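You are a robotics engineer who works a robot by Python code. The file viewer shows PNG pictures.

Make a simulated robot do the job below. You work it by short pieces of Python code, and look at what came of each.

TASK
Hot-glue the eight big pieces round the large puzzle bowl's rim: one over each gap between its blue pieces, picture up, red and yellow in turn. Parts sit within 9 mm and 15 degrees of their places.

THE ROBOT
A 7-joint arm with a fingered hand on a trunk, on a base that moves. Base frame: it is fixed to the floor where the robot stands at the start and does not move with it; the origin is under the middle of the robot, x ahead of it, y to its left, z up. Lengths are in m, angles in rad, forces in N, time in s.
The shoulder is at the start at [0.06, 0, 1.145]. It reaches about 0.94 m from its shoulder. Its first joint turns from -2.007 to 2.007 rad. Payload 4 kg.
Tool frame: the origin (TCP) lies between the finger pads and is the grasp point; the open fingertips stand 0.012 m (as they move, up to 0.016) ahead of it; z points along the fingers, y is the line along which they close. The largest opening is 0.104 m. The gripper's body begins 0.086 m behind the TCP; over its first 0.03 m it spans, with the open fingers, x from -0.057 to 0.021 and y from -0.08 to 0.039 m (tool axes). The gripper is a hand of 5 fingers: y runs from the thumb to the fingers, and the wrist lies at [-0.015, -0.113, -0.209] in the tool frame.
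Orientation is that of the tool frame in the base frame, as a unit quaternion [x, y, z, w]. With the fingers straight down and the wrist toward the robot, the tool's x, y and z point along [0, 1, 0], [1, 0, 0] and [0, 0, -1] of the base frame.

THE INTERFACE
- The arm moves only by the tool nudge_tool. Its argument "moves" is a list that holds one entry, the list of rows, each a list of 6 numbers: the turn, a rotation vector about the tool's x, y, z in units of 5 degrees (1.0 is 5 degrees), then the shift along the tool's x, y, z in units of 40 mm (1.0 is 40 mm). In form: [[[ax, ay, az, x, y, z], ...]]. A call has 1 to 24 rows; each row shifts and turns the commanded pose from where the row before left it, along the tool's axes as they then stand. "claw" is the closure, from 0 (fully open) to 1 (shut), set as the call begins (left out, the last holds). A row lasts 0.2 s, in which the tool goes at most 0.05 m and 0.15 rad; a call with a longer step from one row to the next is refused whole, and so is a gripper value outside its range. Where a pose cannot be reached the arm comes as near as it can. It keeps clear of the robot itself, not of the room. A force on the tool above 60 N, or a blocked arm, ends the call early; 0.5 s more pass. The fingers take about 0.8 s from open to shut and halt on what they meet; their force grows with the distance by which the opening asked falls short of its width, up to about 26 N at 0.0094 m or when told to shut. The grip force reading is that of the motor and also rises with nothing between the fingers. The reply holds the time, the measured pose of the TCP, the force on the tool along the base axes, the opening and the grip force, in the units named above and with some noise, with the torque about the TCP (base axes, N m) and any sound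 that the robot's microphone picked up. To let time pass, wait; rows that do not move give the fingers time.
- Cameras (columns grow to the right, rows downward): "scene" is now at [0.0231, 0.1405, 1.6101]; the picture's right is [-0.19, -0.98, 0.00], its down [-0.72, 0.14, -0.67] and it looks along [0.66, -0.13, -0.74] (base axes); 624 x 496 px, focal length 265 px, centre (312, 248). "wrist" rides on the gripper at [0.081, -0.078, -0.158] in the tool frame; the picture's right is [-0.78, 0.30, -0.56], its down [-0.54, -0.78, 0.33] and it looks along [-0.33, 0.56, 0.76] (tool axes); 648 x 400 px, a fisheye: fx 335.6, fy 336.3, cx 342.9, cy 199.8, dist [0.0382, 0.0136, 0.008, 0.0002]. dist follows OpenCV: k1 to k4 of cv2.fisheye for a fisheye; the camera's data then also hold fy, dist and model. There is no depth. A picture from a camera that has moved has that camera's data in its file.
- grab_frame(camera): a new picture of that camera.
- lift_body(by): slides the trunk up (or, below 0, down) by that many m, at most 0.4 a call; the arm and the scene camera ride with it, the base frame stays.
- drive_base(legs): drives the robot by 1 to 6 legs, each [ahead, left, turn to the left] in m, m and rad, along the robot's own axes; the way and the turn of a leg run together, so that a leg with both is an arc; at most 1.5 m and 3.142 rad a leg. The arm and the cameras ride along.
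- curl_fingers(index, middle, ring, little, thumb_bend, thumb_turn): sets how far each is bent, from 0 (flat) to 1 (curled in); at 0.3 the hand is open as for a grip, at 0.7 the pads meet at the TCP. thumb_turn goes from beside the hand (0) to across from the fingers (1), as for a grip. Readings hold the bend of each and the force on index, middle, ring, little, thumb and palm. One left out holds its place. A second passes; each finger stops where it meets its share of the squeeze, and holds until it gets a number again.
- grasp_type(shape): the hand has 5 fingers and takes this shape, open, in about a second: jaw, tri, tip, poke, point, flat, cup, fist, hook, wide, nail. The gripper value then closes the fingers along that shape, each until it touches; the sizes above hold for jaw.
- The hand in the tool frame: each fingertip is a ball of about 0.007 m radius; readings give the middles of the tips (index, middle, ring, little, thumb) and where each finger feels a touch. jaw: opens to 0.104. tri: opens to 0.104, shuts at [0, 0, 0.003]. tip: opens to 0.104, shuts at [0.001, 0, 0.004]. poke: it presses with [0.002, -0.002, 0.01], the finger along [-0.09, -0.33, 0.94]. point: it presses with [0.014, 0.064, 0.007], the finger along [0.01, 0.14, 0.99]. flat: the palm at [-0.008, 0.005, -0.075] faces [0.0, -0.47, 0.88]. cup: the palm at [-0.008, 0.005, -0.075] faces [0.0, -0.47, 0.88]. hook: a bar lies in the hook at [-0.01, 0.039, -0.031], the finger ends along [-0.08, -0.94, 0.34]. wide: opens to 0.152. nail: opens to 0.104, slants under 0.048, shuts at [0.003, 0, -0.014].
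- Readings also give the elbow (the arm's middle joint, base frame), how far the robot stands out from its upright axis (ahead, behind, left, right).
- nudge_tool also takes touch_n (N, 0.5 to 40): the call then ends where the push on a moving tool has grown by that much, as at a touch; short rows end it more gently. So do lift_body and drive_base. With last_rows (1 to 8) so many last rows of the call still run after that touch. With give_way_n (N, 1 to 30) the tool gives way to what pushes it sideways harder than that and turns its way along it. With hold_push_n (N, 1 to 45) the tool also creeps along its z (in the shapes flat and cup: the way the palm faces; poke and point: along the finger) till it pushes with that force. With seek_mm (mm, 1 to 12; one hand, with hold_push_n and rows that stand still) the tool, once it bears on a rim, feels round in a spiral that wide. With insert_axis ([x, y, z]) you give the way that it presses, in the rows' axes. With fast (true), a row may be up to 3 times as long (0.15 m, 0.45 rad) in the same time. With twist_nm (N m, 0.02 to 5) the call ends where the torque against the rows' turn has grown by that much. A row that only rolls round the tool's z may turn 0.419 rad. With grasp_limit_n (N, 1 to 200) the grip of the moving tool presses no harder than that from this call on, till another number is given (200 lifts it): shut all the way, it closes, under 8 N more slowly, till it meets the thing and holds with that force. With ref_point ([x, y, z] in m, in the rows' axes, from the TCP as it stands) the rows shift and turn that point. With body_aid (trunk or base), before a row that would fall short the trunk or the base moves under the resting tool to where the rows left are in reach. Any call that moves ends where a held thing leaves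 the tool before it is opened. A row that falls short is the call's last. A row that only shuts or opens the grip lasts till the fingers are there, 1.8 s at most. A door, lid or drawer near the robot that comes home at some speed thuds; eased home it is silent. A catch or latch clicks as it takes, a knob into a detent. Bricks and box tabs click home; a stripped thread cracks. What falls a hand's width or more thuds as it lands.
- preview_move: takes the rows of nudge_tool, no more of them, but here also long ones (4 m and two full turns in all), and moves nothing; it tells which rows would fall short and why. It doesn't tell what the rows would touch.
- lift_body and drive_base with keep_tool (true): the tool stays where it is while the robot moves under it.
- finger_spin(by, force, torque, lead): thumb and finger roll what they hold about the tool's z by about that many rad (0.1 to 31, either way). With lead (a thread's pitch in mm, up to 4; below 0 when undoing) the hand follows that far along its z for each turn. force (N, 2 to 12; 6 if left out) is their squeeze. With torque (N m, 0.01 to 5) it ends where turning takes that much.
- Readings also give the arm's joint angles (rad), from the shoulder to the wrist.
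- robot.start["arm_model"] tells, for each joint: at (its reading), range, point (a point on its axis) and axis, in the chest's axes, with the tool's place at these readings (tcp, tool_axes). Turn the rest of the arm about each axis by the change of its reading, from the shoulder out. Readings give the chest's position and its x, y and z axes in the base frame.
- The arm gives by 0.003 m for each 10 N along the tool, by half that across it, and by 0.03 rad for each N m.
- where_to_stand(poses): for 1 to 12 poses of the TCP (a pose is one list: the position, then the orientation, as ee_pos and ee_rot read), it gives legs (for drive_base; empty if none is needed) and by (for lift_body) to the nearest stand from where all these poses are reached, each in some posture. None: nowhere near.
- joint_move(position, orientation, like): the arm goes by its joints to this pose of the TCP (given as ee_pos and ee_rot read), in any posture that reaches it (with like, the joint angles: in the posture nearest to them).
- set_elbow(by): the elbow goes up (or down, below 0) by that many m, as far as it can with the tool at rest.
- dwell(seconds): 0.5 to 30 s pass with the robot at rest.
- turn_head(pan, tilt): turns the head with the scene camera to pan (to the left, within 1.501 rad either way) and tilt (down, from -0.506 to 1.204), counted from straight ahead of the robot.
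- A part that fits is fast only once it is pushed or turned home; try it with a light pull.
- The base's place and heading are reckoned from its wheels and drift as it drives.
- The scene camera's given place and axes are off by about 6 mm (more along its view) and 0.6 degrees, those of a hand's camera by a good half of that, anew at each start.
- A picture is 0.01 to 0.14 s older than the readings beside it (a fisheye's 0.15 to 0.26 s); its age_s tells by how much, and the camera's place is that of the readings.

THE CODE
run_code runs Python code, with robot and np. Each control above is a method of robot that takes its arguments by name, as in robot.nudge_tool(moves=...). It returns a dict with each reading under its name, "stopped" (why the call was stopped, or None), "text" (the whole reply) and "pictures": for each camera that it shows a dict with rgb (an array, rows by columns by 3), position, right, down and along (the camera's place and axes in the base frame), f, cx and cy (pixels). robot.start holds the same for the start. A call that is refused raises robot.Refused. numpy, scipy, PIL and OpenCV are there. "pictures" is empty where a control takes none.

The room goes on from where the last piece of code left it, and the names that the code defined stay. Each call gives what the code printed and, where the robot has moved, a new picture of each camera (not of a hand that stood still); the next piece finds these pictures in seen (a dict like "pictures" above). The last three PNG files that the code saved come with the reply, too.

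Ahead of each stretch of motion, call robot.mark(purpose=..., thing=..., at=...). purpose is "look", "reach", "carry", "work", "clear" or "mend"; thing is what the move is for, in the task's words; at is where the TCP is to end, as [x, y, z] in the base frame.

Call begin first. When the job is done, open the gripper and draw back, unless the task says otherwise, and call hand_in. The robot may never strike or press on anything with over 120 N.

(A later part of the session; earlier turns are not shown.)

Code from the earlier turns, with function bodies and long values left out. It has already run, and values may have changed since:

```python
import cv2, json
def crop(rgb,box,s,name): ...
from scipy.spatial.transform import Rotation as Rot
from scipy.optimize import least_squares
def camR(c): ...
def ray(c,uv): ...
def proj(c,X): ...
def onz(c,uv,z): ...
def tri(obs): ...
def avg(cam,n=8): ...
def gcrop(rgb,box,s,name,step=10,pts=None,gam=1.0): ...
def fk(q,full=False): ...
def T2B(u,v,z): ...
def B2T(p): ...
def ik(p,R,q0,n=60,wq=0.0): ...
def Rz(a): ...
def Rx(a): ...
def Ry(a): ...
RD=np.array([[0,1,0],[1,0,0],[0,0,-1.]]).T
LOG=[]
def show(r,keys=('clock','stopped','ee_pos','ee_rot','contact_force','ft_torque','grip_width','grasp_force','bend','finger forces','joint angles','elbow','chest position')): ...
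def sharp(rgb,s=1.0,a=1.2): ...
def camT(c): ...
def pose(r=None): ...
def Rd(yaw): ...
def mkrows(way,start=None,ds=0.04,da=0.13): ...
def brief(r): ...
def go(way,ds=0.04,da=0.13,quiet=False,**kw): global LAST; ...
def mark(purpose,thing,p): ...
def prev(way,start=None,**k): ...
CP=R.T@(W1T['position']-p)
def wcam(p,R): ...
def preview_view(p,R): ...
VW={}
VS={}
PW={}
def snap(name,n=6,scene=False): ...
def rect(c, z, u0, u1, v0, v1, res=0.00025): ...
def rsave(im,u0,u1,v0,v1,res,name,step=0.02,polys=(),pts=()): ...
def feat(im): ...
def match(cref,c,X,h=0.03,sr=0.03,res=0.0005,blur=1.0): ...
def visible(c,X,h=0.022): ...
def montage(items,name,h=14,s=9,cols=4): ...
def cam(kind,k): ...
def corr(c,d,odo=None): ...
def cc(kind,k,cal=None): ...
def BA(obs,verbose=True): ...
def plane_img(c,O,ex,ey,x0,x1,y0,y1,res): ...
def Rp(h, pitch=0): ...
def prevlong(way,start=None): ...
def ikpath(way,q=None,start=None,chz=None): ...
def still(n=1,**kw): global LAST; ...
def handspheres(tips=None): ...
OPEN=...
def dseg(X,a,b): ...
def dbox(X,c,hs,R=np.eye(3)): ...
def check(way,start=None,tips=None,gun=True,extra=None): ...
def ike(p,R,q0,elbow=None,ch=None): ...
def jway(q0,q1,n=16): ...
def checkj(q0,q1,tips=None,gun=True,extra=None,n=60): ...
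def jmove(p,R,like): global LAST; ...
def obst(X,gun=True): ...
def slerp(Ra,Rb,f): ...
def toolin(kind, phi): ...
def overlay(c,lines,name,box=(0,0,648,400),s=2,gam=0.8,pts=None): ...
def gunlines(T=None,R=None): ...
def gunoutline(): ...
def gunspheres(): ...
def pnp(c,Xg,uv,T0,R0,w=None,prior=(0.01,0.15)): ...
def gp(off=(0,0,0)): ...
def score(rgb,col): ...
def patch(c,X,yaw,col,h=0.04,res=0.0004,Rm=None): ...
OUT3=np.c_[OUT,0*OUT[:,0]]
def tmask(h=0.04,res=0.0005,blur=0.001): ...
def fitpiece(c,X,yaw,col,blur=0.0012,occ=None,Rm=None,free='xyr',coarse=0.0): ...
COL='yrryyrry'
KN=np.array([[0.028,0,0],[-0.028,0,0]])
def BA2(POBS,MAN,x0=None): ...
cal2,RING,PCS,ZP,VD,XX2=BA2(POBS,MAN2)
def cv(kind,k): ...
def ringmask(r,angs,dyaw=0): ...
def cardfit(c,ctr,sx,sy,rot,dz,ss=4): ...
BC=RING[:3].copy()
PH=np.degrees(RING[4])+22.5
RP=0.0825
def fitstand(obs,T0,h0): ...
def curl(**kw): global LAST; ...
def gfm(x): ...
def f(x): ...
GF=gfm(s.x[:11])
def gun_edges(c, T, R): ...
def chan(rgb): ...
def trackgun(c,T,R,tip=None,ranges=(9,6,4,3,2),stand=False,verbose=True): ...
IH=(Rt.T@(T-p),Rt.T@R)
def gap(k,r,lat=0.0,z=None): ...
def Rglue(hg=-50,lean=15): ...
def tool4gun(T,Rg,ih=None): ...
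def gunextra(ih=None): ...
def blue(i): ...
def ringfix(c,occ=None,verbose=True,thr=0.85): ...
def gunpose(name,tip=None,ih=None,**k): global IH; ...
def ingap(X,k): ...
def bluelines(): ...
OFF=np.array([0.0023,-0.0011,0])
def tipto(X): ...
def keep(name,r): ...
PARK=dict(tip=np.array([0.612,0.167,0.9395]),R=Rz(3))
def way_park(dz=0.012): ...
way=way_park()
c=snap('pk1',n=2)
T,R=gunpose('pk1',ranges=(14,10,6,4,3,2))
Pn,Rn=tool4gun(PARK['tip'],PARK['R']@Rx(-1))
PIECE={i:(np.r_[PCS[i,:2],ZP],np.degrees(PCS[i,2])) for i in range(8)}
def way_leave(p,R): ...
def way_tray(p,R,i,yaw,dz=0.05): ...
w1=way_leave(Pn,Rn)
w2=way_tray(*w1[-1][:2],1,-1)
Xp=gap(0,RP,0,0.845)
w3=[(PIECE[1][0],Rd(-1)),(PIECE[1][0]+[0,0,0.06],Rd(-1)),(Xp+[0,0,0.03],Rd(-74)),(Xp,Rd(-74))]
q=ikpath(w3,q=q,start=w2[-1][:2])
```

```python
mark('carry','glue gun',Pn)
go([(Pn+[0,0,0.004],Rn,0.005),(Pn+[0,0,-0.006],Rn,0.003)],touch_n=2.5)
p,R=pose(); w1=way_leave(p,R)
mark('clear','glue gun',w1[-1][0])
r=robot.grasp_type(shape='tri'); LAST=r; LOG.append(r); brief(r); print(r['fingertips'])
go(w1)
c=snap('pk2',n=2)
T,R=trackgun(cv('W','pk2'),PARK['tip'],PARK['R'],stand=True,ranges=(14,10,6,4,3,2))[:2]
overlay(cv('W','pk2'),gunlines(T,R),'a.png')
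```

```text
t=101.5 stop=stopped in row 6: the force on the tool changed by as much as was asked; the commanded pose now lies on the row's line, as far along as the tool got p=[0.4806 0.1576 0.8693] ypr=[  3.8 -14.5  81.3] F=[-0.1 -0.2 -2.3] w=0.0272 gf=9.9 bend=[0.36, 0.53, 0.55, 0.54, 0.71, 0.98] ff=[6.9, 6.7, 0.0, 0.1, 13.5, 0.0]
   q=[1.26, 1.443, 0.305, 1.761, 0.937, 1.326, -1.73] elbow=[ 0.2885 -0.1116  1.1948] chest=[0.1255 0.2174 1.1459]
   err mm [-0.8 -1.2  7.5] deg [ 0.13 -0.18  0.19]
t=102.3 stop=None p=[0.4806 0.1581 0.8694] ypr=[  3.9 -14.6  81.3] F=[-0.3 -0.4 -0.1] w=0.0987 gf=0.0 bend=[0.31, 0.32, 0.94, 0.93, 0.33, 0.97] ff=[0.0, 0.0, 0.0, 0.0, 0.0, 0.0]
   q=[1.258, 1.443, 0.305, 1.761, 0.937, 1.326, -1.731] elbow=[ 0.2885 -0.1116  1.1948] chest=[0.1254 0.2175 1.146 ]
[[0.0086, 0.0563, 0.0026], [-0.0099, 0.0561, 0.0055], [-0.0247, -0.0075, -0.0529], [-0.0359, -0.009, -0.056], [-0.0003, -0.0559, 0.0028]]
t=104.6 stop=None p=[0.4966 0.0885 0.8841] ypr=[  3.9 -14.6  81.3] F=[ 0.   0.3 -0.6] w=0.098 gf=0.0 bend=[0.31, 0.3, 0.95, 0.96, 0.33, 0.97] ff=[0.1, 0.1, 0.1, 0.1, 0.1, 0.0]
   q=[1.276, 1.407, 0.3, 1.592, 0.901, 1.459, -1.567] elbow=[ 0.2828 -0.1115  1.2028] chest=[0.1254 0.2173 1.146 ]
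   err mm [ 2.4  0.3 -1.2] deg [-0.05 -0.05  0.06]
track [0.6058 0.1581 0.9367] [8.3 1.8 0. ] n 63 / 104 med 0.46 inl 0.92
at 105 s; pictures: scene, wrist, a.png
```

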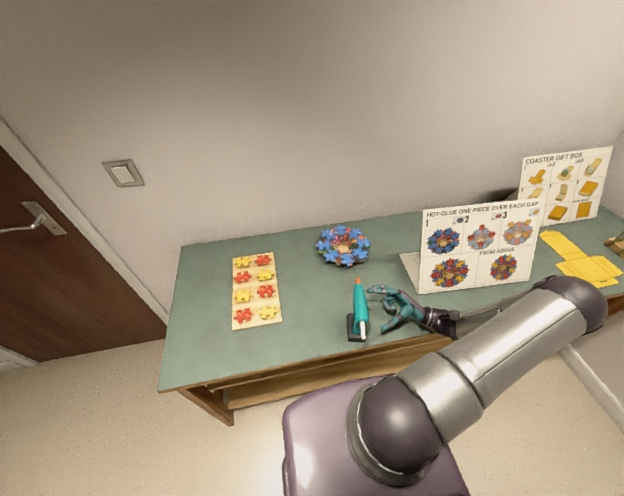

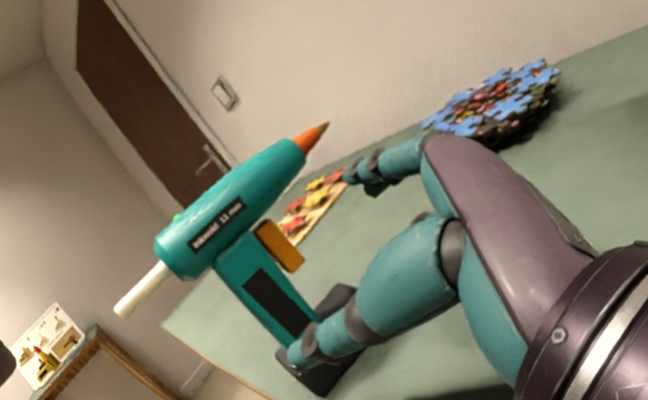

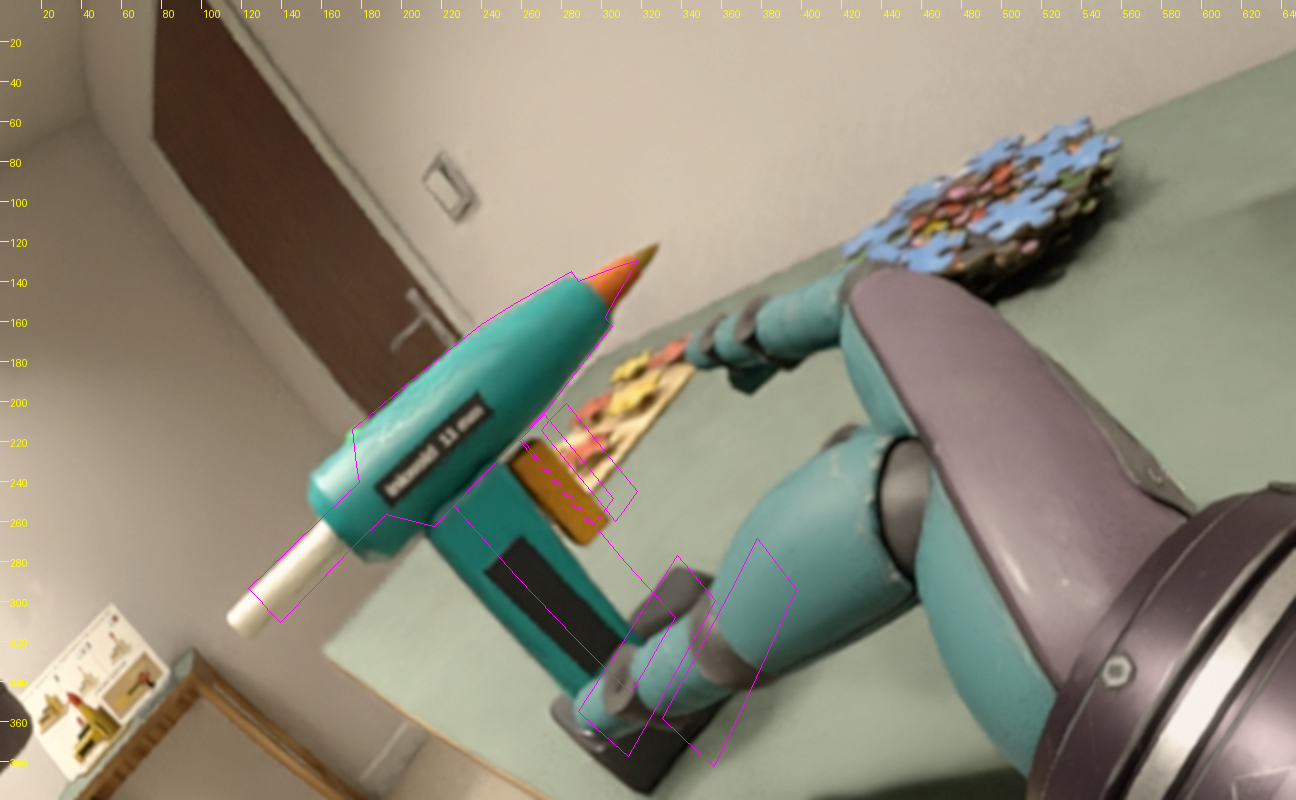

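```python
o={'tip':(329.5,120.5),'stick':(120,313),'lFu':(239,196),'lFl':(246,205),'lBu':(186,243),'lBl':(193,253),'pFT':(260,267),'pBT':(241,285)}
VS['pk2']=camT(avg('scene',3))
GUN=fitstand([(cv('W','pk2'),GF[k],o[k]) for k in o]+[(cv('S','pk2'),[0,0,0],(358.5,277)),(cv('S','pk2'),GF['stick'],(362.5,339))],PARK['tip'],-15)
TRI=np.array(LAST['fingertips'])
p,R=pose()
w2=[(p+[0,-0.045,0.03],R,0.03),(p+[0.02,-0.05,0.12],slerp(R,Rd(30),0.3)),((0.62,0.12,1.045),slerp(R,Rd(30),0.8))]+way_tray(p,R,1,-1)[2:]
check(w2); ikpath(w2); print(len(mkrows(w2)))
```

```text
stand fit [  0.5899   0.1237 -13.6773] [ 0.3  0.2 -0.5 -1.  -1.5 -0.6  0.1  0.5 -0.4 -0.3  2.   0.  -0.3  1.   0.6  1.2 -0.9 -1.8  0.1 -0.5]
 seg 0 {'table': (0.028, 36, 0.14)}
 seg 1 {}
 seg 2 {}
 seg 3 {}
 seg 4 {}
[0.4966 0.0435 0.9141] q [ 1.3   1.34  0.29  1.53  0.89  1.55 -1.47] err 0.0 elbow [ 0.27 -0.11  1.22] wrist [ 0.4  -0.17  0.9 ]
[0.5166 0.0385 1.0041] q [ 1.26  0.9   0.34  1.7   0.86  1.39 -1.52] err 0.0 elbow [ 0.27 -0.05  1.36] wrist [ 0.43 -0.17  1.08]
[0.62  0.12  1.045] q [ 0.91  0.47  0.43  1.85  0.82  0.81 -1.5 ] err 0.0 elbow [0.28 0.09 1.46] wrist [ 0.53 -0.    1.23]
[0.7849 0.3409 0.94  ] q [-0.32  0.8  -0.2   1.55  0.71  0.2  -0.64] err 0.0 elbow [0.42 0.29 1.39] wrist [0.68 0.3  1.15]
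[0.8149 0.4209 0.8659] q [-0.71  1.14 -0.61  1.31  0.82  0.26 -0.13] err 0.0 elbow [0.43 0.42 1.29] wrist [0.7  0.41 1.08]
24
at 105 s; pictures: none, as the robot has not moved
```

```python
w2[-1]=(PIECE[1][0]+[0,0,0.03],Rd(-1),0.04)
mark('reach','red piece',w2[-1][0])
go(w2,da=0.14,ds=0.045,claw=0.42,grasp_limit_n=6)
print(LAST['fingertips'])
c=snap('pp1',n=2); c=cv('W','pp1'); p,R=pose()
def piecelines(X,Rm): L=X+OUT3@Rm.T; return np.vstack([L,L[:1]])
r=fitpiece(c,PIECE[1][0],PIECE[1][1],'r'); print(r,PIECE[1])
overlay(c,[piecelines(PIECE[i][0],Rz(PIECE[i][1])) for i in range(4)],'a.png',(150,150,450,400),4,pts=p+np.array(LAST['fingertips'])[[0,1,4]]@R.T)
```

```text
t=110.5 stop=None p=[0.8114 0.4194 0.8452] ypr=[-1.   0.4 -0.4] F=[ 0.1 -0.2  1. ] w=0.0602 gf=0.2 bend=[0.47, 0.47, 0.95, 0.96, 0.47, 1.0] ff=[0.0, 0.0, 0.0, 0.0, 0.0, 0.0]
   q=[-0.688, 1.169, -0.56, 1.311, 0.805, 0.222, -0.138] elbow=[0.4347 0.4219 1.2855] chest=[0.1268 0.2195 1.1471]
   err mm [-3.4 -1.5 -0.7] deg [-0.38  0.44 -0.  ]
[[0.0086, 0.0372, 0.0037], [-0.0096, 0.0369, 0.0037], [-0.0251, -0.0072, -0.0551], [-0.0368, -0.0082, -0.0618], [0.0003, -0.0379, 0.003]]
(array([0.8162, 0.4161, 0.8159]), np.float64(88.6046198681923), np.float64(0.913446744907637), np.float64(1.0)) (array([0.8149, 0.4209, 0.8159]), np.float64(88.92494212765837))
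at 110 s; pictures: scene, wrist, a.png
```

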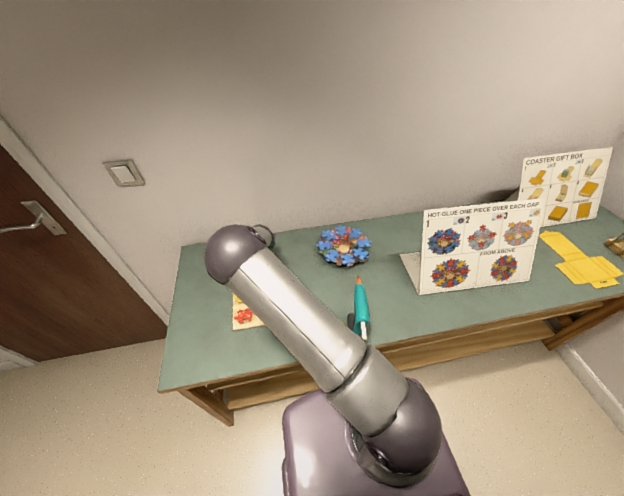

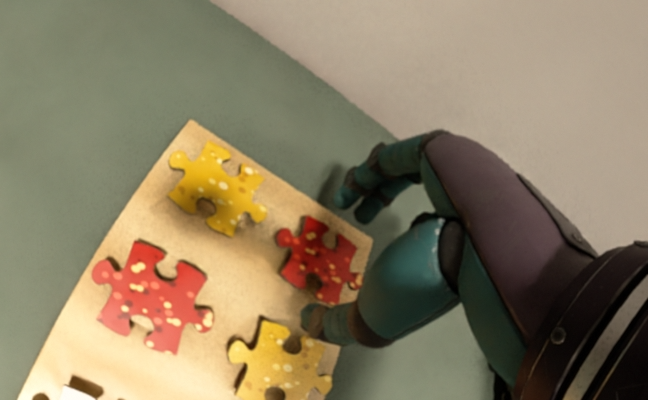

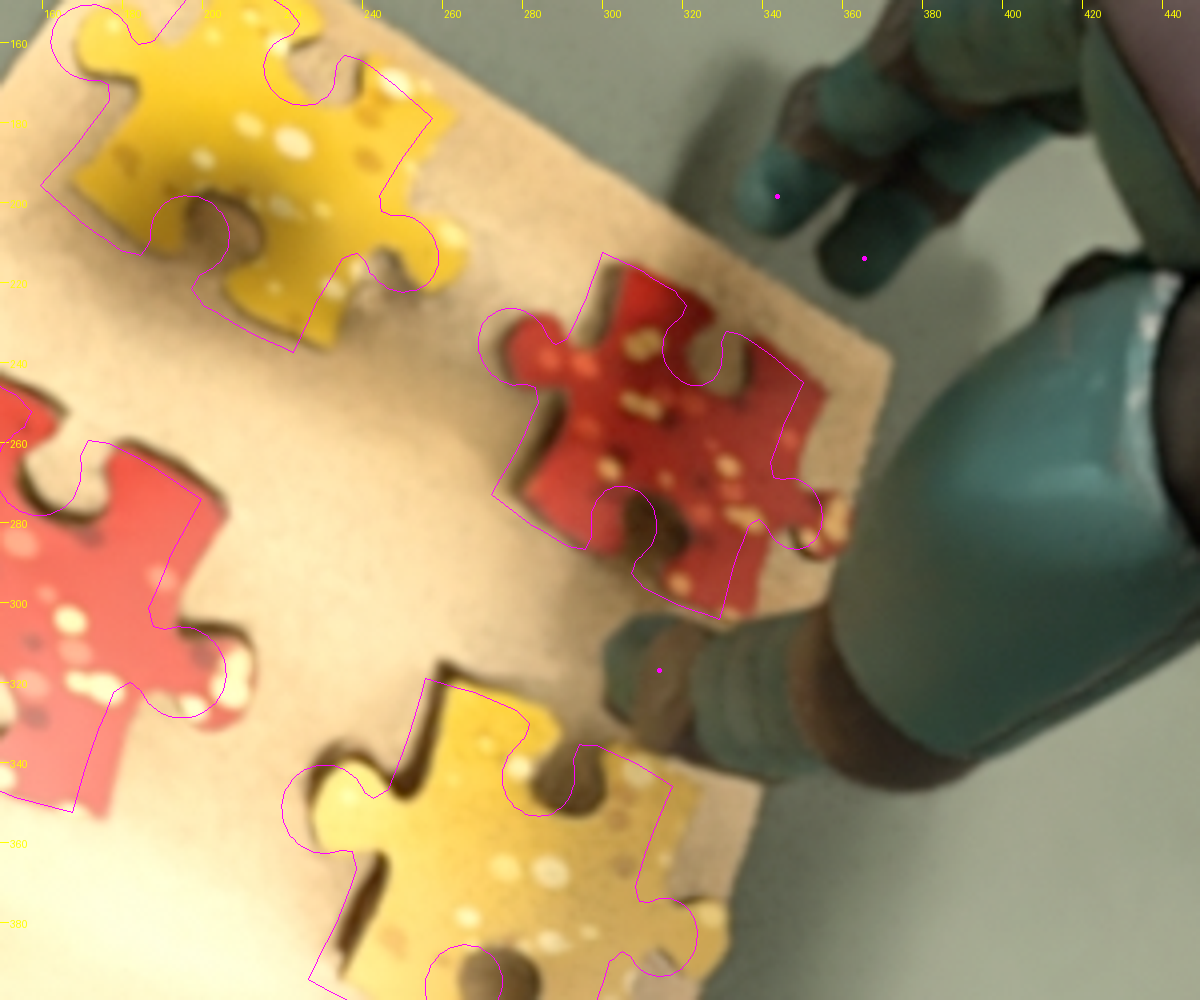

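```python
def handocc(name,tips=None):
    c=cv('W',name);p,R=PW[name];S=handspheres(tips)[:34];m=np.zeros((400,648),np.uint8)
    X=p+S[:,:3]@R.T;px=proj(c,X);d=np.linalg.norm(X-c['position'],axis=1)
    for i in range(25):
        cv2.circle(m,tuple(int(v) for v in px[i]),int(S[i,3]/d[i]*336+2),1,-1)
        if i%5<4: cv2.line(m,tuple(int(v) for v in px[i]),tuple(int(v) for v in px[i+1]),1,int(2*(S[i,3]/d[i]*336+2)))
    cv2.fillPoly(m,[np.array([(420,130),(500,150),(648,230),(648,400),(510,400),(455,302),(420,200)])],1); return m
LEFT=set(range(8))
def trayfix(name,guess=(0,0,0),verbose=True):
    c=cv('W',name);occ=handocc(name);ob={}
    for i in LEFT:
        r=fitpiece(c,PIECE[i][0]+guess,PIECE[i][1],COL[i],occ=occ,coarse=0.004,blur=0.0007)
        if r and r[2]>0.7 and r[3]>0.6: ob[i]=r
    def f(x): return np.concatenate([(proj(c,PIECE[i][0]+x+KN@Rz(PIECE[i][1]).T)-proj(c,r[0]+KN@Rz(r[1]).T)).ravel() for i,r in ob.items()])
    s=least_squares(f,np.zeros(3),x_scale=0.001,loss='soft_l1')
    if verbose: print({i:(((r[0]-PIECE[i][0])[:2]*1000).round(1).tolist(),round(r[1]-PIECE[i][1],1),round(r[2],2)) for i,r in ob.items()},'offset',s.x*1000,'rms',np.sqrt((s.fun**2).mean()).round(2))
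    return s.x,ob
d,ob=trayfix('pp1',np.array([0.001,-0.004,0]))
def fitz(c,X,yaw,col,occ,dzs=np.arange(-0.008,0.0081,0.002)):
    px=proj(c,X); out=[fitpiece(c,onz(c,px,X[2]+dz)[0],yaw,col,occ=occ,blur=0.0007)[2] for dz in dzs]; k=np.polyfit(dzs,out,2); return -k[1]/2/k[0]
print({i:round(fitz(cv('W','pp1'),r[0],r[1],COL[i],handocc('pp1'))*1000,1) for i,r in ob.items()})
```

```text
{0: ([2.5, -3.4], np.float64(0.5), np.float64(0.92)), 1: ([1.2, -4.8], np.float64(-0.7), np.float64(0.93)), 2: ([1.6, -3.6], np.float64(0.5), np.float64(0.84)), 3: ([2.6, -3.1], np.float64(-1.0), np.float64(0.79))} offset [ 1.859  -3.5902  0.4551] rms 1.06
{0: np.float64(1.1), 1: np.float64(2.5), 2: np.float64(4.7), 3: np.float64(11.0)}
at 110 s; pictures: none, as the robot has not moved
```

```python
CMD=None
def go(way,ds=0.04,da=0.13,quiet=False,**kw):
    global LAST,CMD
    pm,Rm=pose()
    st=(pm,Rm) if CMD is None or np.linalg.norm(CMD[0]-pm)>0.006 else ((CMD[0]+pm)/2,slerp(CMD[1],Rm,0.5))
    rows=mkrows(way,start=st,ds=ds,da=da)
    while rows:
        n=len(rows) if len(rows)<=24 else int(np.ceil(len(rows)/np.ceil(len(rows)/24)))
        r=robot.nudge_tool(moves=[rows[:n]],**kw); LAST=r; LOG.append(r); rows=rows[n:]
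        if r['stopped']: break
    CMD=None if r['stopped'] else (np.array(way[-1][0],float),way[-1][1])
    if not quiet: brief(r)
    p,R=pose()
    print('   err mm',((p-np.array(way[-1][0]))*1000).round(1),'deg',np.degrees(Rot.from_matrix(R@way[-1][1].T).as_rotvec()).round(2))
    return r
X=np.r_[ob[1][0][:2],ZP+d[2]]; yaw=ob[1][1]-90
Pt=X+Rd(yaw)@[0.0003,0,0]+[0,0,0.0055]
mark('reach','red piece',Pt)
go([(Pt+[0,0,0.012],Rd(yaw),0.007),(Pt,Rd(yaw),0.006)],claw=0.47,grasp_limit_n=6)
print(LAST['fingertips'])
r=still(1,claw=1.0,grasp_limit_n=8); print(r['fingertips'],r.get('touch'))
c=snap('pp2',n=2)
gcrop(sharp(c['rgb']),(230,150,430,350),5,'a.png',10,gam=0.7)
```

```text
t=111.7 stop=None p=[0.8185 0.4165 0.8202] ypr=[-2.  -0.2  0. ] F=[ 0.3  0.1 -0.3] w=0.0549 gf=0.1 bend=[0.49, 0.49, 0.95, 0.96, 0.49, 1.0] ff=[0.1, 0.0, 0.0, 0.1, 0.1, 0.0]
   q=[-0.663, 1.223, -0.536, 1.278, 0.817, 0.18, -0.127] elbow=[0.4456 0.4205 1.2658] chest=[0.1269 0.2195 1.1471]
   err mm [ 2.4  0.1 -1.6] deg [ 0.02 -0.16 -0.2 ]
[[0.0093, 0.0353, 0.0043], [-0.0088, 0.0343, 0.0041], [-0.0251, -0.0072, -0.0551], [-0.0362, -0.0079, -0.0616], [0.0004, -0.0362, 0.0025]]
t=113.0 stop=None p=[0.8188 0.4167 0.82  ] ypr=[-2.  -0.2  0. ] F=[-0.2  0.  -0.4] w=0.0394 gf=7.9 bend=[0.57, 0.54, 0.96, 0.98, 0.54, 1.0] ff=[2.3, 4.2, 0.0, 0.0, 6.9, 0.0]
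   q=[-0.661, 1.223, -0.536, 1.276, 0.817, 0.18, -0.127] elbow=[0.4456 0.4205 1.2658] chest=[0.1269 0.2195 1.1471]
[[0.0077, 0.0238, 0.0045], [-0.0086, 0.0281, 0.004], [-0.0252, -0.0062, -0.0574], [-0.0352, -0.0073, -0.0639], [0.0, -0.0289, 0.0032]] [[0.0088, 0.0205, 0.0038], [-0.0085, 0.0231, 0.0041], None, None, [-0.0006, -0.0237, 0.0031]]
at 113 s; pictures: scene, wrist, a.png
```

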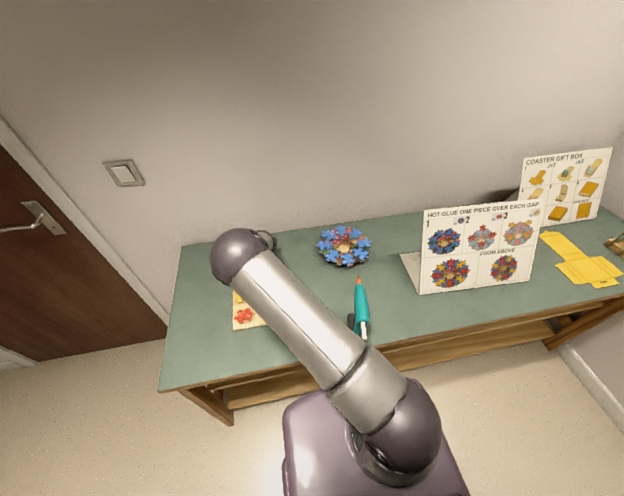

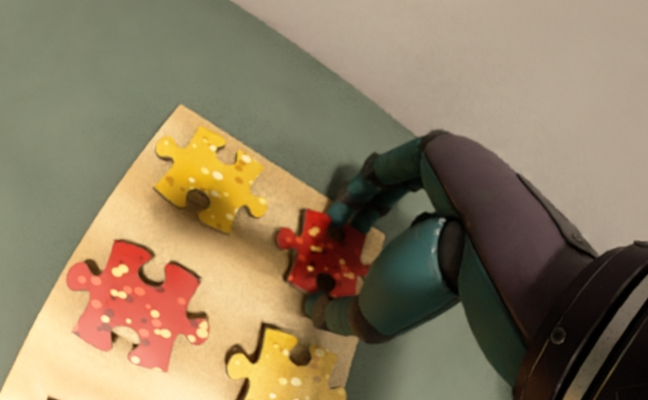

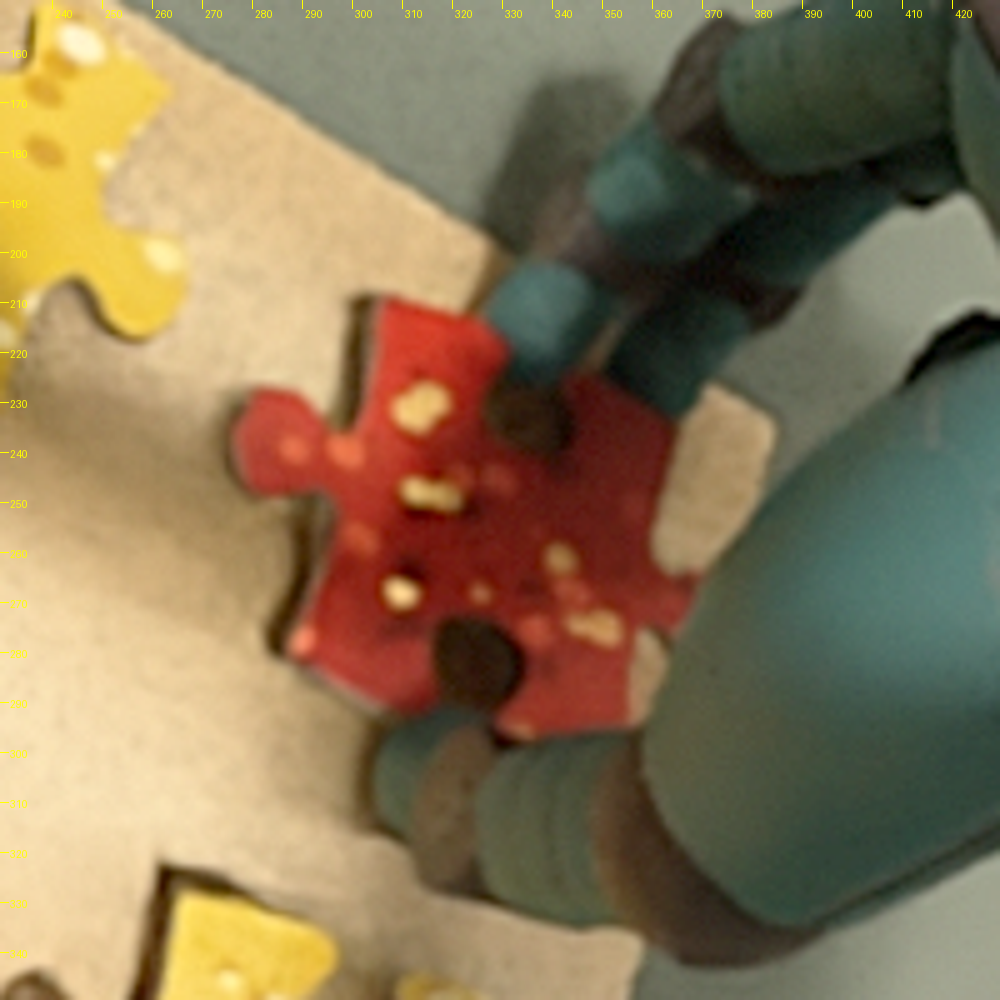

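```python
c=cv('W','pp2');p,R=PW['pp2']
r=fitpiece(c,X,ob[1][1]-8,'r',occ=handocc('pp2'),coarse=0.006,blur=0.0007); print(r)
PH_=(R.T@(r[0]-p),R.T@Rz(r[1])); print(PH_)
overlay(c,[piecelines(r[0],Rz(r[1]))],'b.png',(230,150,430,350),5)
LEFT.discard(1)
def tool4piece(X,yaw,ph,near):
    best=None
    for y in (yaw,yaw+180):
        Rt=Rz(y)@ph[1].T; a=Rot.from_matrix(Rt@Rd(near).T).magnitude()
        if best is None or a<best[0]: best=(a,np.array(X)-Rt@ph[0],Rt)
    return best[1:]
ZT=BC[2]+0.004
Pp,Rp_=tool4piece(gap(0,RP,0,ZT+0.018),PH,PH_,-74); print(Pp,Rot.from_matrix(Rp_@RD.T).as_euler('ZYX',degrees=True))
way=[(p+[0,0,0.02],R,0.01),(p+[0.005,-0.05,0.07],slerp(R,Rp_,0.15)),(Pp+[0,0.03,0.03],slerp(R,Rp_,0.93)),(Pp,Rp_,0.02)]
check(way); ikpath(way); print(prevlong(way))
```

```text
(array([0.8167, 0.4195, 0.8163]), np.float64(96.52047075441533), np.float64(0.8899328507085598), np.float64(0.552390149686142))
(array([ 0.0028, -0.0022,  0.0036]), array([[ 0.989 , -0.148 ,  0.0004],
       [-0.148 , -0.989 ,  0.0028],
       [ 0.    , -0.0028, -1.    ]]))
[0.8942 0.1199 0.8639] [-82.3263  -0.1603   0.0243]
 seg 0 {'table': (0.014, 0, 0.33), 'tray': (-0.002, 0, 0.33)}
 seg 1 {'tray': (0.017, 0, 0.11)}
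 seg 2 {'wall': (-0.017, 37, 1.0)}
 seg 3 {'wall': (-0.027, 37, 1.0), 'bowl': (0.006, 0, 1.0)}
[0.8188 0.4167 0.84  ] q [-0.69  1.2  -0.58  1.28  0.81  0.23 -0.11] err 0.0 elbow [0.44 0.42 1.27] wrist [0.7  0.41 1.05]
[0.8238 0.3667 0.89  ] q [-0.76  1.17 -0.8   1.33  0.82  0.37  0.1 ] err 0.0 elbow [0.42 0.44 1.28] wrist [0.71 0.38 1.1 ]
[0.8942 0.1499 0.8939] q [-0.34  1.56 -1.32  0.58  0.73  1.19  1.28] err 0.0001 elbow [0.51 0.33 1.15] wrist [0.85 0.26 1.1 ]
[0.8942 0.1199 0.8639] q [-0.24  1.63 -1.33  0.44  0.72  1.25  1.4 ] err 0.0 elbow [0.52 0.3  1.13] wrist [0.86 0.23 1.07]
every row is in reach
at 113 s; pictures: scene, wrist, b.png
```

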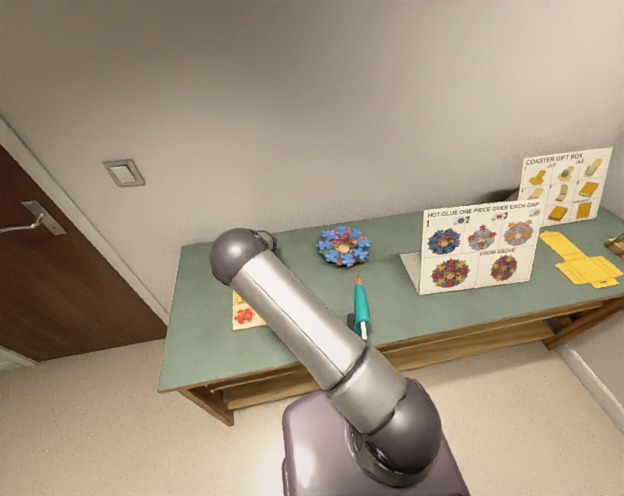

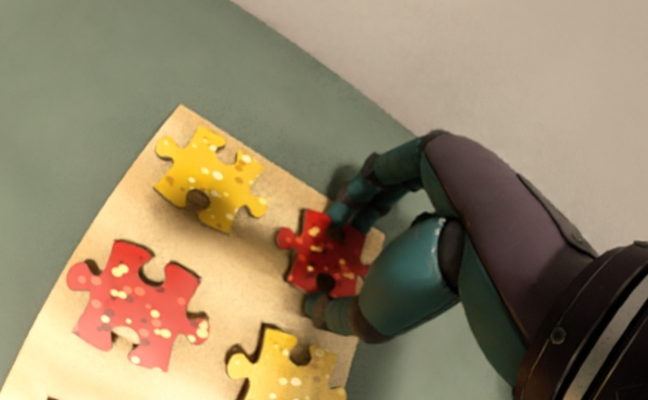

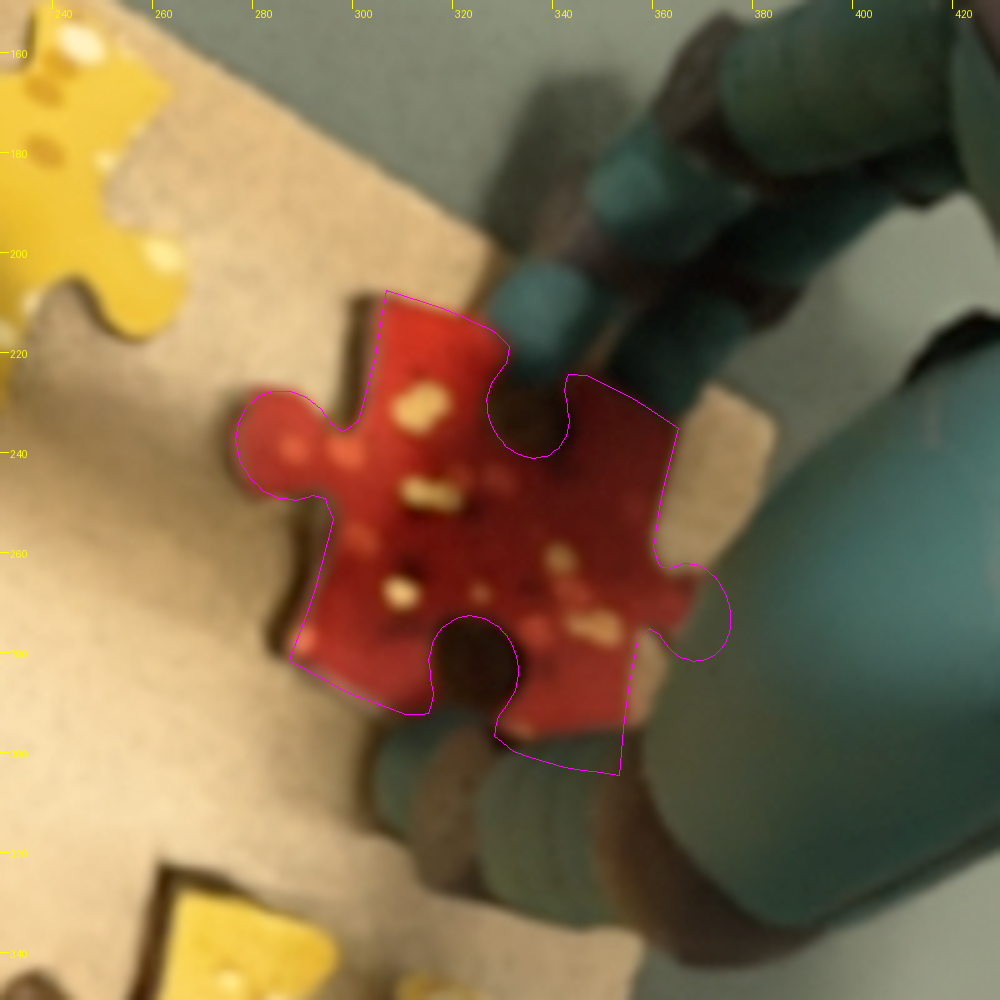

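```python
montage([(VW['1'],(165,190),'skirt'),(VS['0'],(165,129),'sw S0'),(VS['1'],(123,172),'sw S1'),(VW['side2'],(210,113),'side'),(VW['pre1'],(209,56),'pre1'),(VW['pk2'],(224,93),'pk2')],'a.png',h=32,s=6,cols=3)
gcrop(sharp(VS['ly2']['rgb']),(390,220,470,300),10,'b.png',10,gam=0.7)
gcrop(sharp(VS['gl1']['rgb']),(350,205,400,250),16,'c.png',5,gam=0.7)
```

```text
at 113 s; pictures: a.png, b.png, c.png
```

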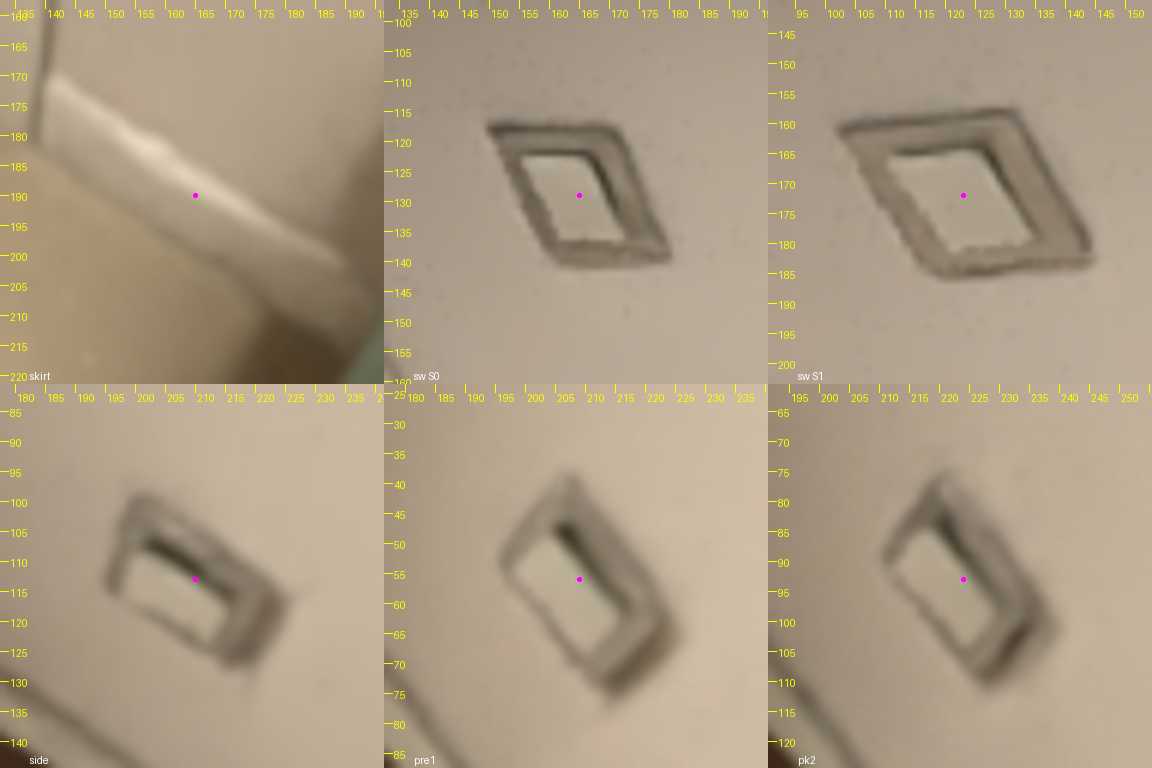

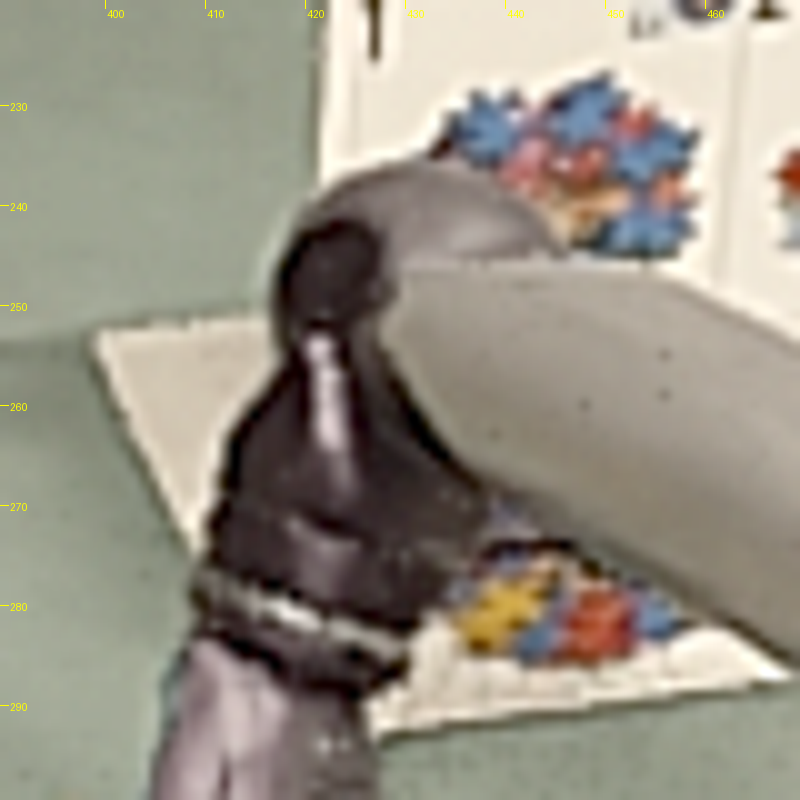

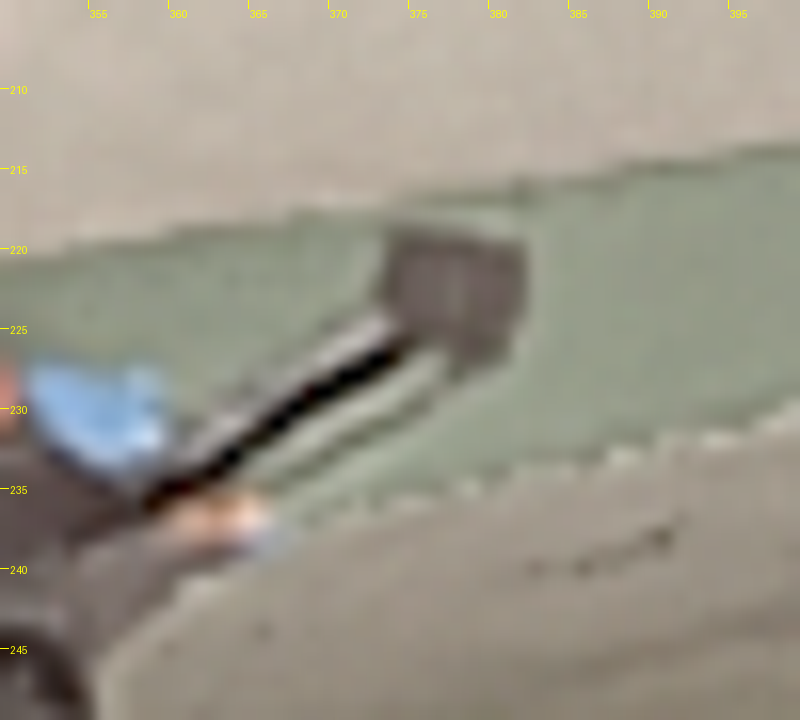

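```python
print('switch top right (wall)',tri([(cv('S','0'),(171.5,117.3)),(cv('S','1'),(131.5,157)),(cv('W','side2'),(226,116)),(cv('W','pre1'),(226.5,65)),(cv('W','pk2'),(240,100.5))]))
print('switch top left (wall)',tri([(cv('S','0'),(149.5,116.5)),(cv('S','1'),(101.5,160)),(cv('W','side2'),(201,98)),(cv('W','pre1'),(207.5,38)),(cv('W','pk2'),(221,74))]))
print('skirting foot',onz(cv('W','1'),[(138,183),(160,197),(176,209)],0.0))
c=cv('S','gl1');p,R=PW['gl1'];cp=p+R@CP;print(proj(c,cp),np.linalg.norm(cp-c['position'])/265)
print([onz(cv('S','pk2'),uv,0.8)[0].round(3) for uv in [(250,237),(330,224.5),(400,213.5)]])
```

```text
switch top right (wall) (array([1.0597, 0.8335, 1.1164]), [array([-2.3,  9.2]), array([-5.8, 10.6]), array([-0.7, -8.6]), array([ 1. , -8.3]), array([ 1.3, -7.6])])
switch top left (wall) (array([1.0297, 0.8483, 1.1918]), [array([ 5. , -5.9]), array([ 3.9, -8.1]), array([0. , 4.9]), array([-2.9,  5.8]), array([-1.9,  7. ])])
skirting foot [[0.9712 0.9978 0.    ]
 [0.9732 0.8971 0.    ]
 [0.9678 0.8205 0.    ]]
[[373.0943 222.1909]] 0.003132092422701303
[array([0.965, 0.468, 0.8  ]), array([0.973, 0.114, 0.8  ]), array([ 0.982, -0.221,  0.8  ])]
at 113 s; pictures: none, as the robot has not moved
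```

```python
print('top right',tri([(cv('S','0'),(171.5,117.3)),(cv('S','1'),(131.5,157)),(cv('W','side2'),(201,98)),(cv('W','pre1'),(207.5,38)),(cv('W','pk2'),(221,74))]))
print('bottom right',tri([(cv('S','0'),(180.7,139.5)),(cv('S','1'),(145.3,183)),(cv('W','side2'),(226,116)),(cv('W','pre1'),(226.5,65)),(cv('W','pk2'),(240,100.5))]))
for k,uv in [('gl1',(377.7,222.5)),('pk2',None),('side2',(474,300)),('grip0',(427.5,321))]:
    if uv is None: continue
    c=cv('S',k);p,R=PW[k];cp=p+R@CP;d=ray(c,uv)[0];X=c['position']+d*((cp-c['position'])@d);print(k,'box centre in tool ~',R.T@(X-p))
```

```text
top right (array([0.9914, 0.7649, 1.1849]), [array([-0.1, -0.3]), array([0.1, 0.4]), array([ 0.3, -0.2]), array([-0.2, -0.6]), array([-0.1,  0.6])])
bottom right (array([0.9923, 0.7678, 1.09  ]), [array([-0.7,  1.1]), array([-0.1,  0.2]), array([ 0.4, -0.4]), array([ 0.1, -1. ]), array([-0. , -0.8])])
gl1 box centre in tool ~ [ 0.0894 -0.0794 -0.1681]
side2 box centre in tool ~ [ 0.0878 -0.0845 -0.1698]
grip0 box centre in tool ~ [ 0.0837 -0.088  -0.1763]
at 113 s; pictures: none, as the robot has not moved
```

```python
_hs=handspheres
def handspheres(tips=None):
    S=_hs(tips); S[37]=[0.087,-0.085,-0.171,0.022]; return S
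_ob=obst
def obst(X,gun=True):
    d=_ob(X,gun); d['wall']=0.997-X[:,0]; return d
p,R=pose()
Pp,Rp_=tool4piece(gap(0,RP,0,ZT+0.016),PH+2.5,PH_,-74)
way=[(p+[0,0,0.02],R,0.012),(p+[0.005,-0.05,0.07],slerp(R,Rp_,0.15)),(Pp+[-0.025,0.03,0.035],slerp(R,Rp_,0.95)),(Pp,Rp_,0.018)]
check(way)
mark('carry','red piece',Pp)
go(way,da=0.14)
print(LAST['fingertips'])
c=snap('pl1',n=2); c=cv('W','pl1'); p,R=pose()
overlay(c,bluelines()+[piecelines(p+R@PH_[0],R@PH_[1])],'a.png',(200,120,480,400),4)
```

```text
seg 0 {'table': (0.014, 0, 0.33), 'tray': (-0.002, 0, 0.33)}
 seg 1 {'tray': (0.017, 0, 0.11)}
 seg 2 {}
 seg 3 {'wall': (0.01, 37, 1.0), 'bowl': (0.004, 0, 1.0)}
t=117.2 stop=None p=[0.896  0.1196 0.86  ] ypr=[-79.7   0.    0.5] F=[-0.6 -0.8 -0.6] w=0.0384 gf=8.0 bend=[0.58, 0.55, 1.0, 1.0, 0.55, 1.0] ff=[3.4, 4.8, 0.0, 0.0, 8.8, 0.0]
   q=[-0.267, 1.62, -1.302, 0.518, 0.728, 1.171, 1.337] elbow=[0.5233 0.3109 1.1327] chest=[0.1267 0.2204 1.1485]
   err mm [ 1.7 -0.2 -1.9] deg [ 0.25 -0.39  0.16]
[[0.0093, 0.0223, 0.0042], [-0.0081, 0.0266, 0.004], [-0.0255, -0.0059, -0.0653], [-0.0375, -0.0057, -0.071], [0.0, -0.0289, 0.0032]]
at 117 s; pictures: scene, wrist, a.png
```

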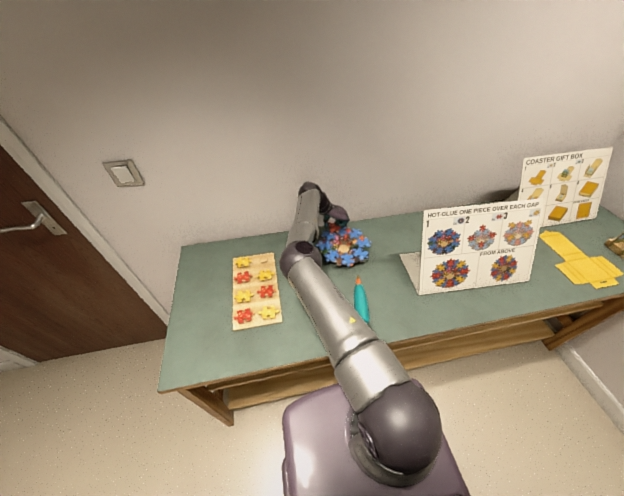

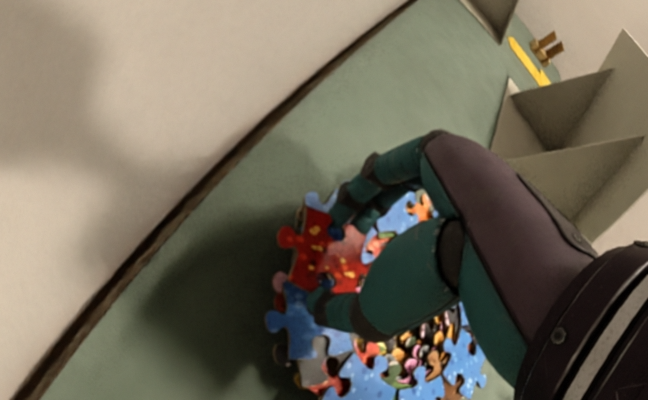

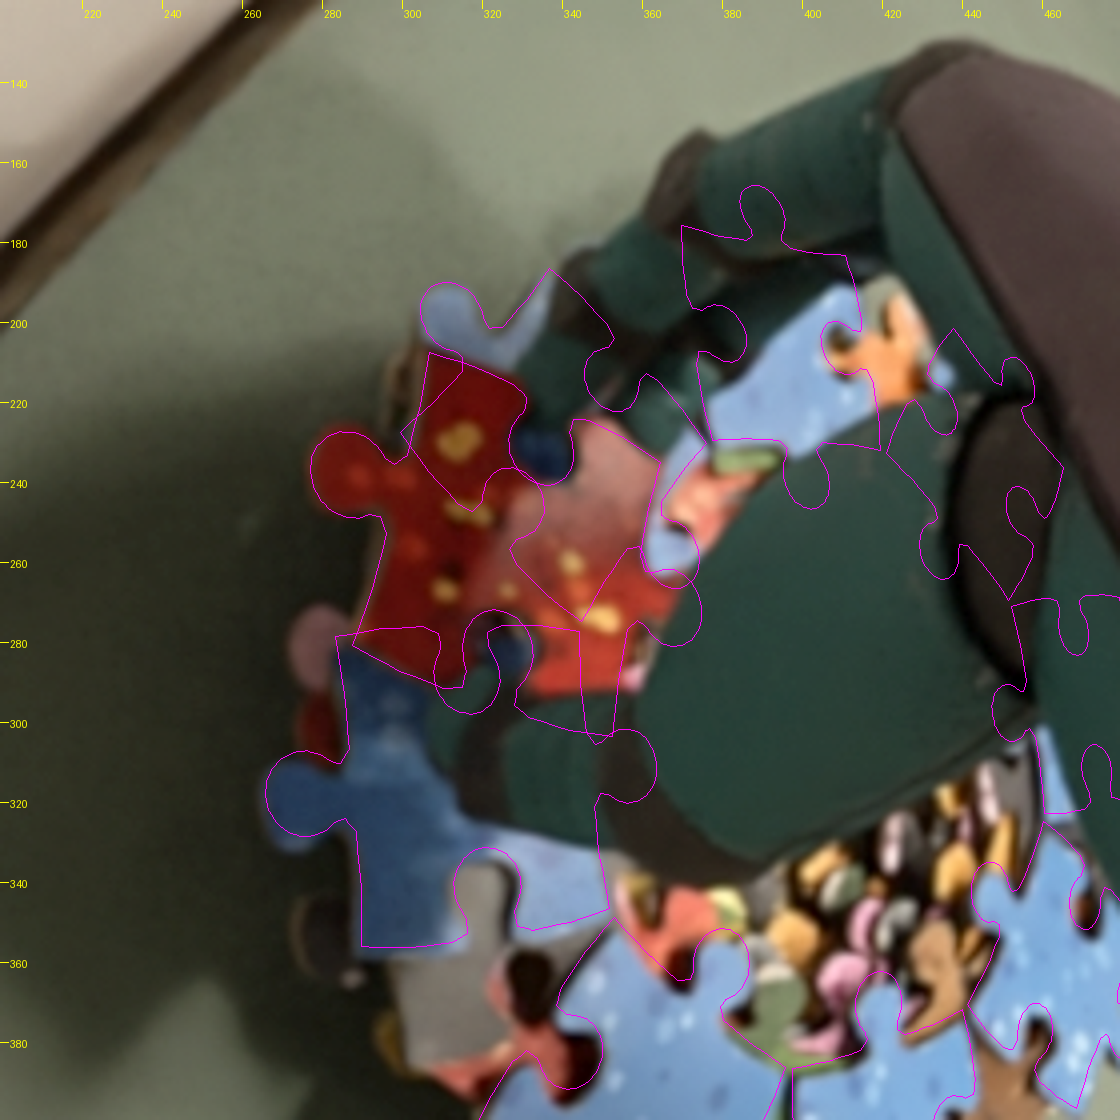

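```python
Pp,Rp_=tool4piece(gap(0,RP,0,ZT)+[0,0.001,0],PH+2,PH_,-74)
mark('carry','red piece',Pp)
go([(Pp+[0,0,0.007],Rp_,0.004),(Pp+[0,0,-0.002],Rp_,0.002)],touch_n=2.0)
print(LAST['fingertips'],LAST.get('touch'))
c=snap('pl2',n=2); c=cv('W','pl2'); p,R=pose(); print('piece in gap frame',ingap(p+R@PH_[0],0))
overlay(c,bluelines()+[piecelines(p+R@PH_[0],R@PH_[1])],'a.png',(230,150,450,380),5)
```

```text
t=119.0 stop=stopped in row 7: the force on the tool changed by as much as was asked; the commanded pose now lies on the row's line, as far along as the tool got p=[0.8943 0.1198 0.8507] ypr=[-80.1   0.2  -0. ] F=[ 0.  -0.5  0.9] w=0.0386 gf=7.9 bend=[0.58, 0.55, 1.0, 1.0, 0.55, 1.0] ff=[3.2, 5.5, 0.0, 0.0, 9.2, 0.0]
   q=[-0.25, 1.637, -1.299, 0.48, 0.721, 1.19, 1.361] elbow=[0.5222 0.3031 1.1251] chest=[0.1266 0.2203 1.1485]
   err mm [ 0.  -1.   6.8] deg [0.38 0.1  0.2 ]
[[0.0093, 0.0223, 0.0042], [-0.0081, 0.0266, 0.004], [-0.0255, -0.0059, -0.0653], [-0.0375, -0.0057, -0.071], [0.0, -0.0289, 0.0032]] [[0.0094, 0.019, 0.0044], [-0.0087, 0.0223, 0.0049], None, None, [-0.0004, -0.0242, 0.0032]]
piece in gap frame [ 0.0825 -0.      0.0088]
at 119 s; pictures: scene, wrist, a.png
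```

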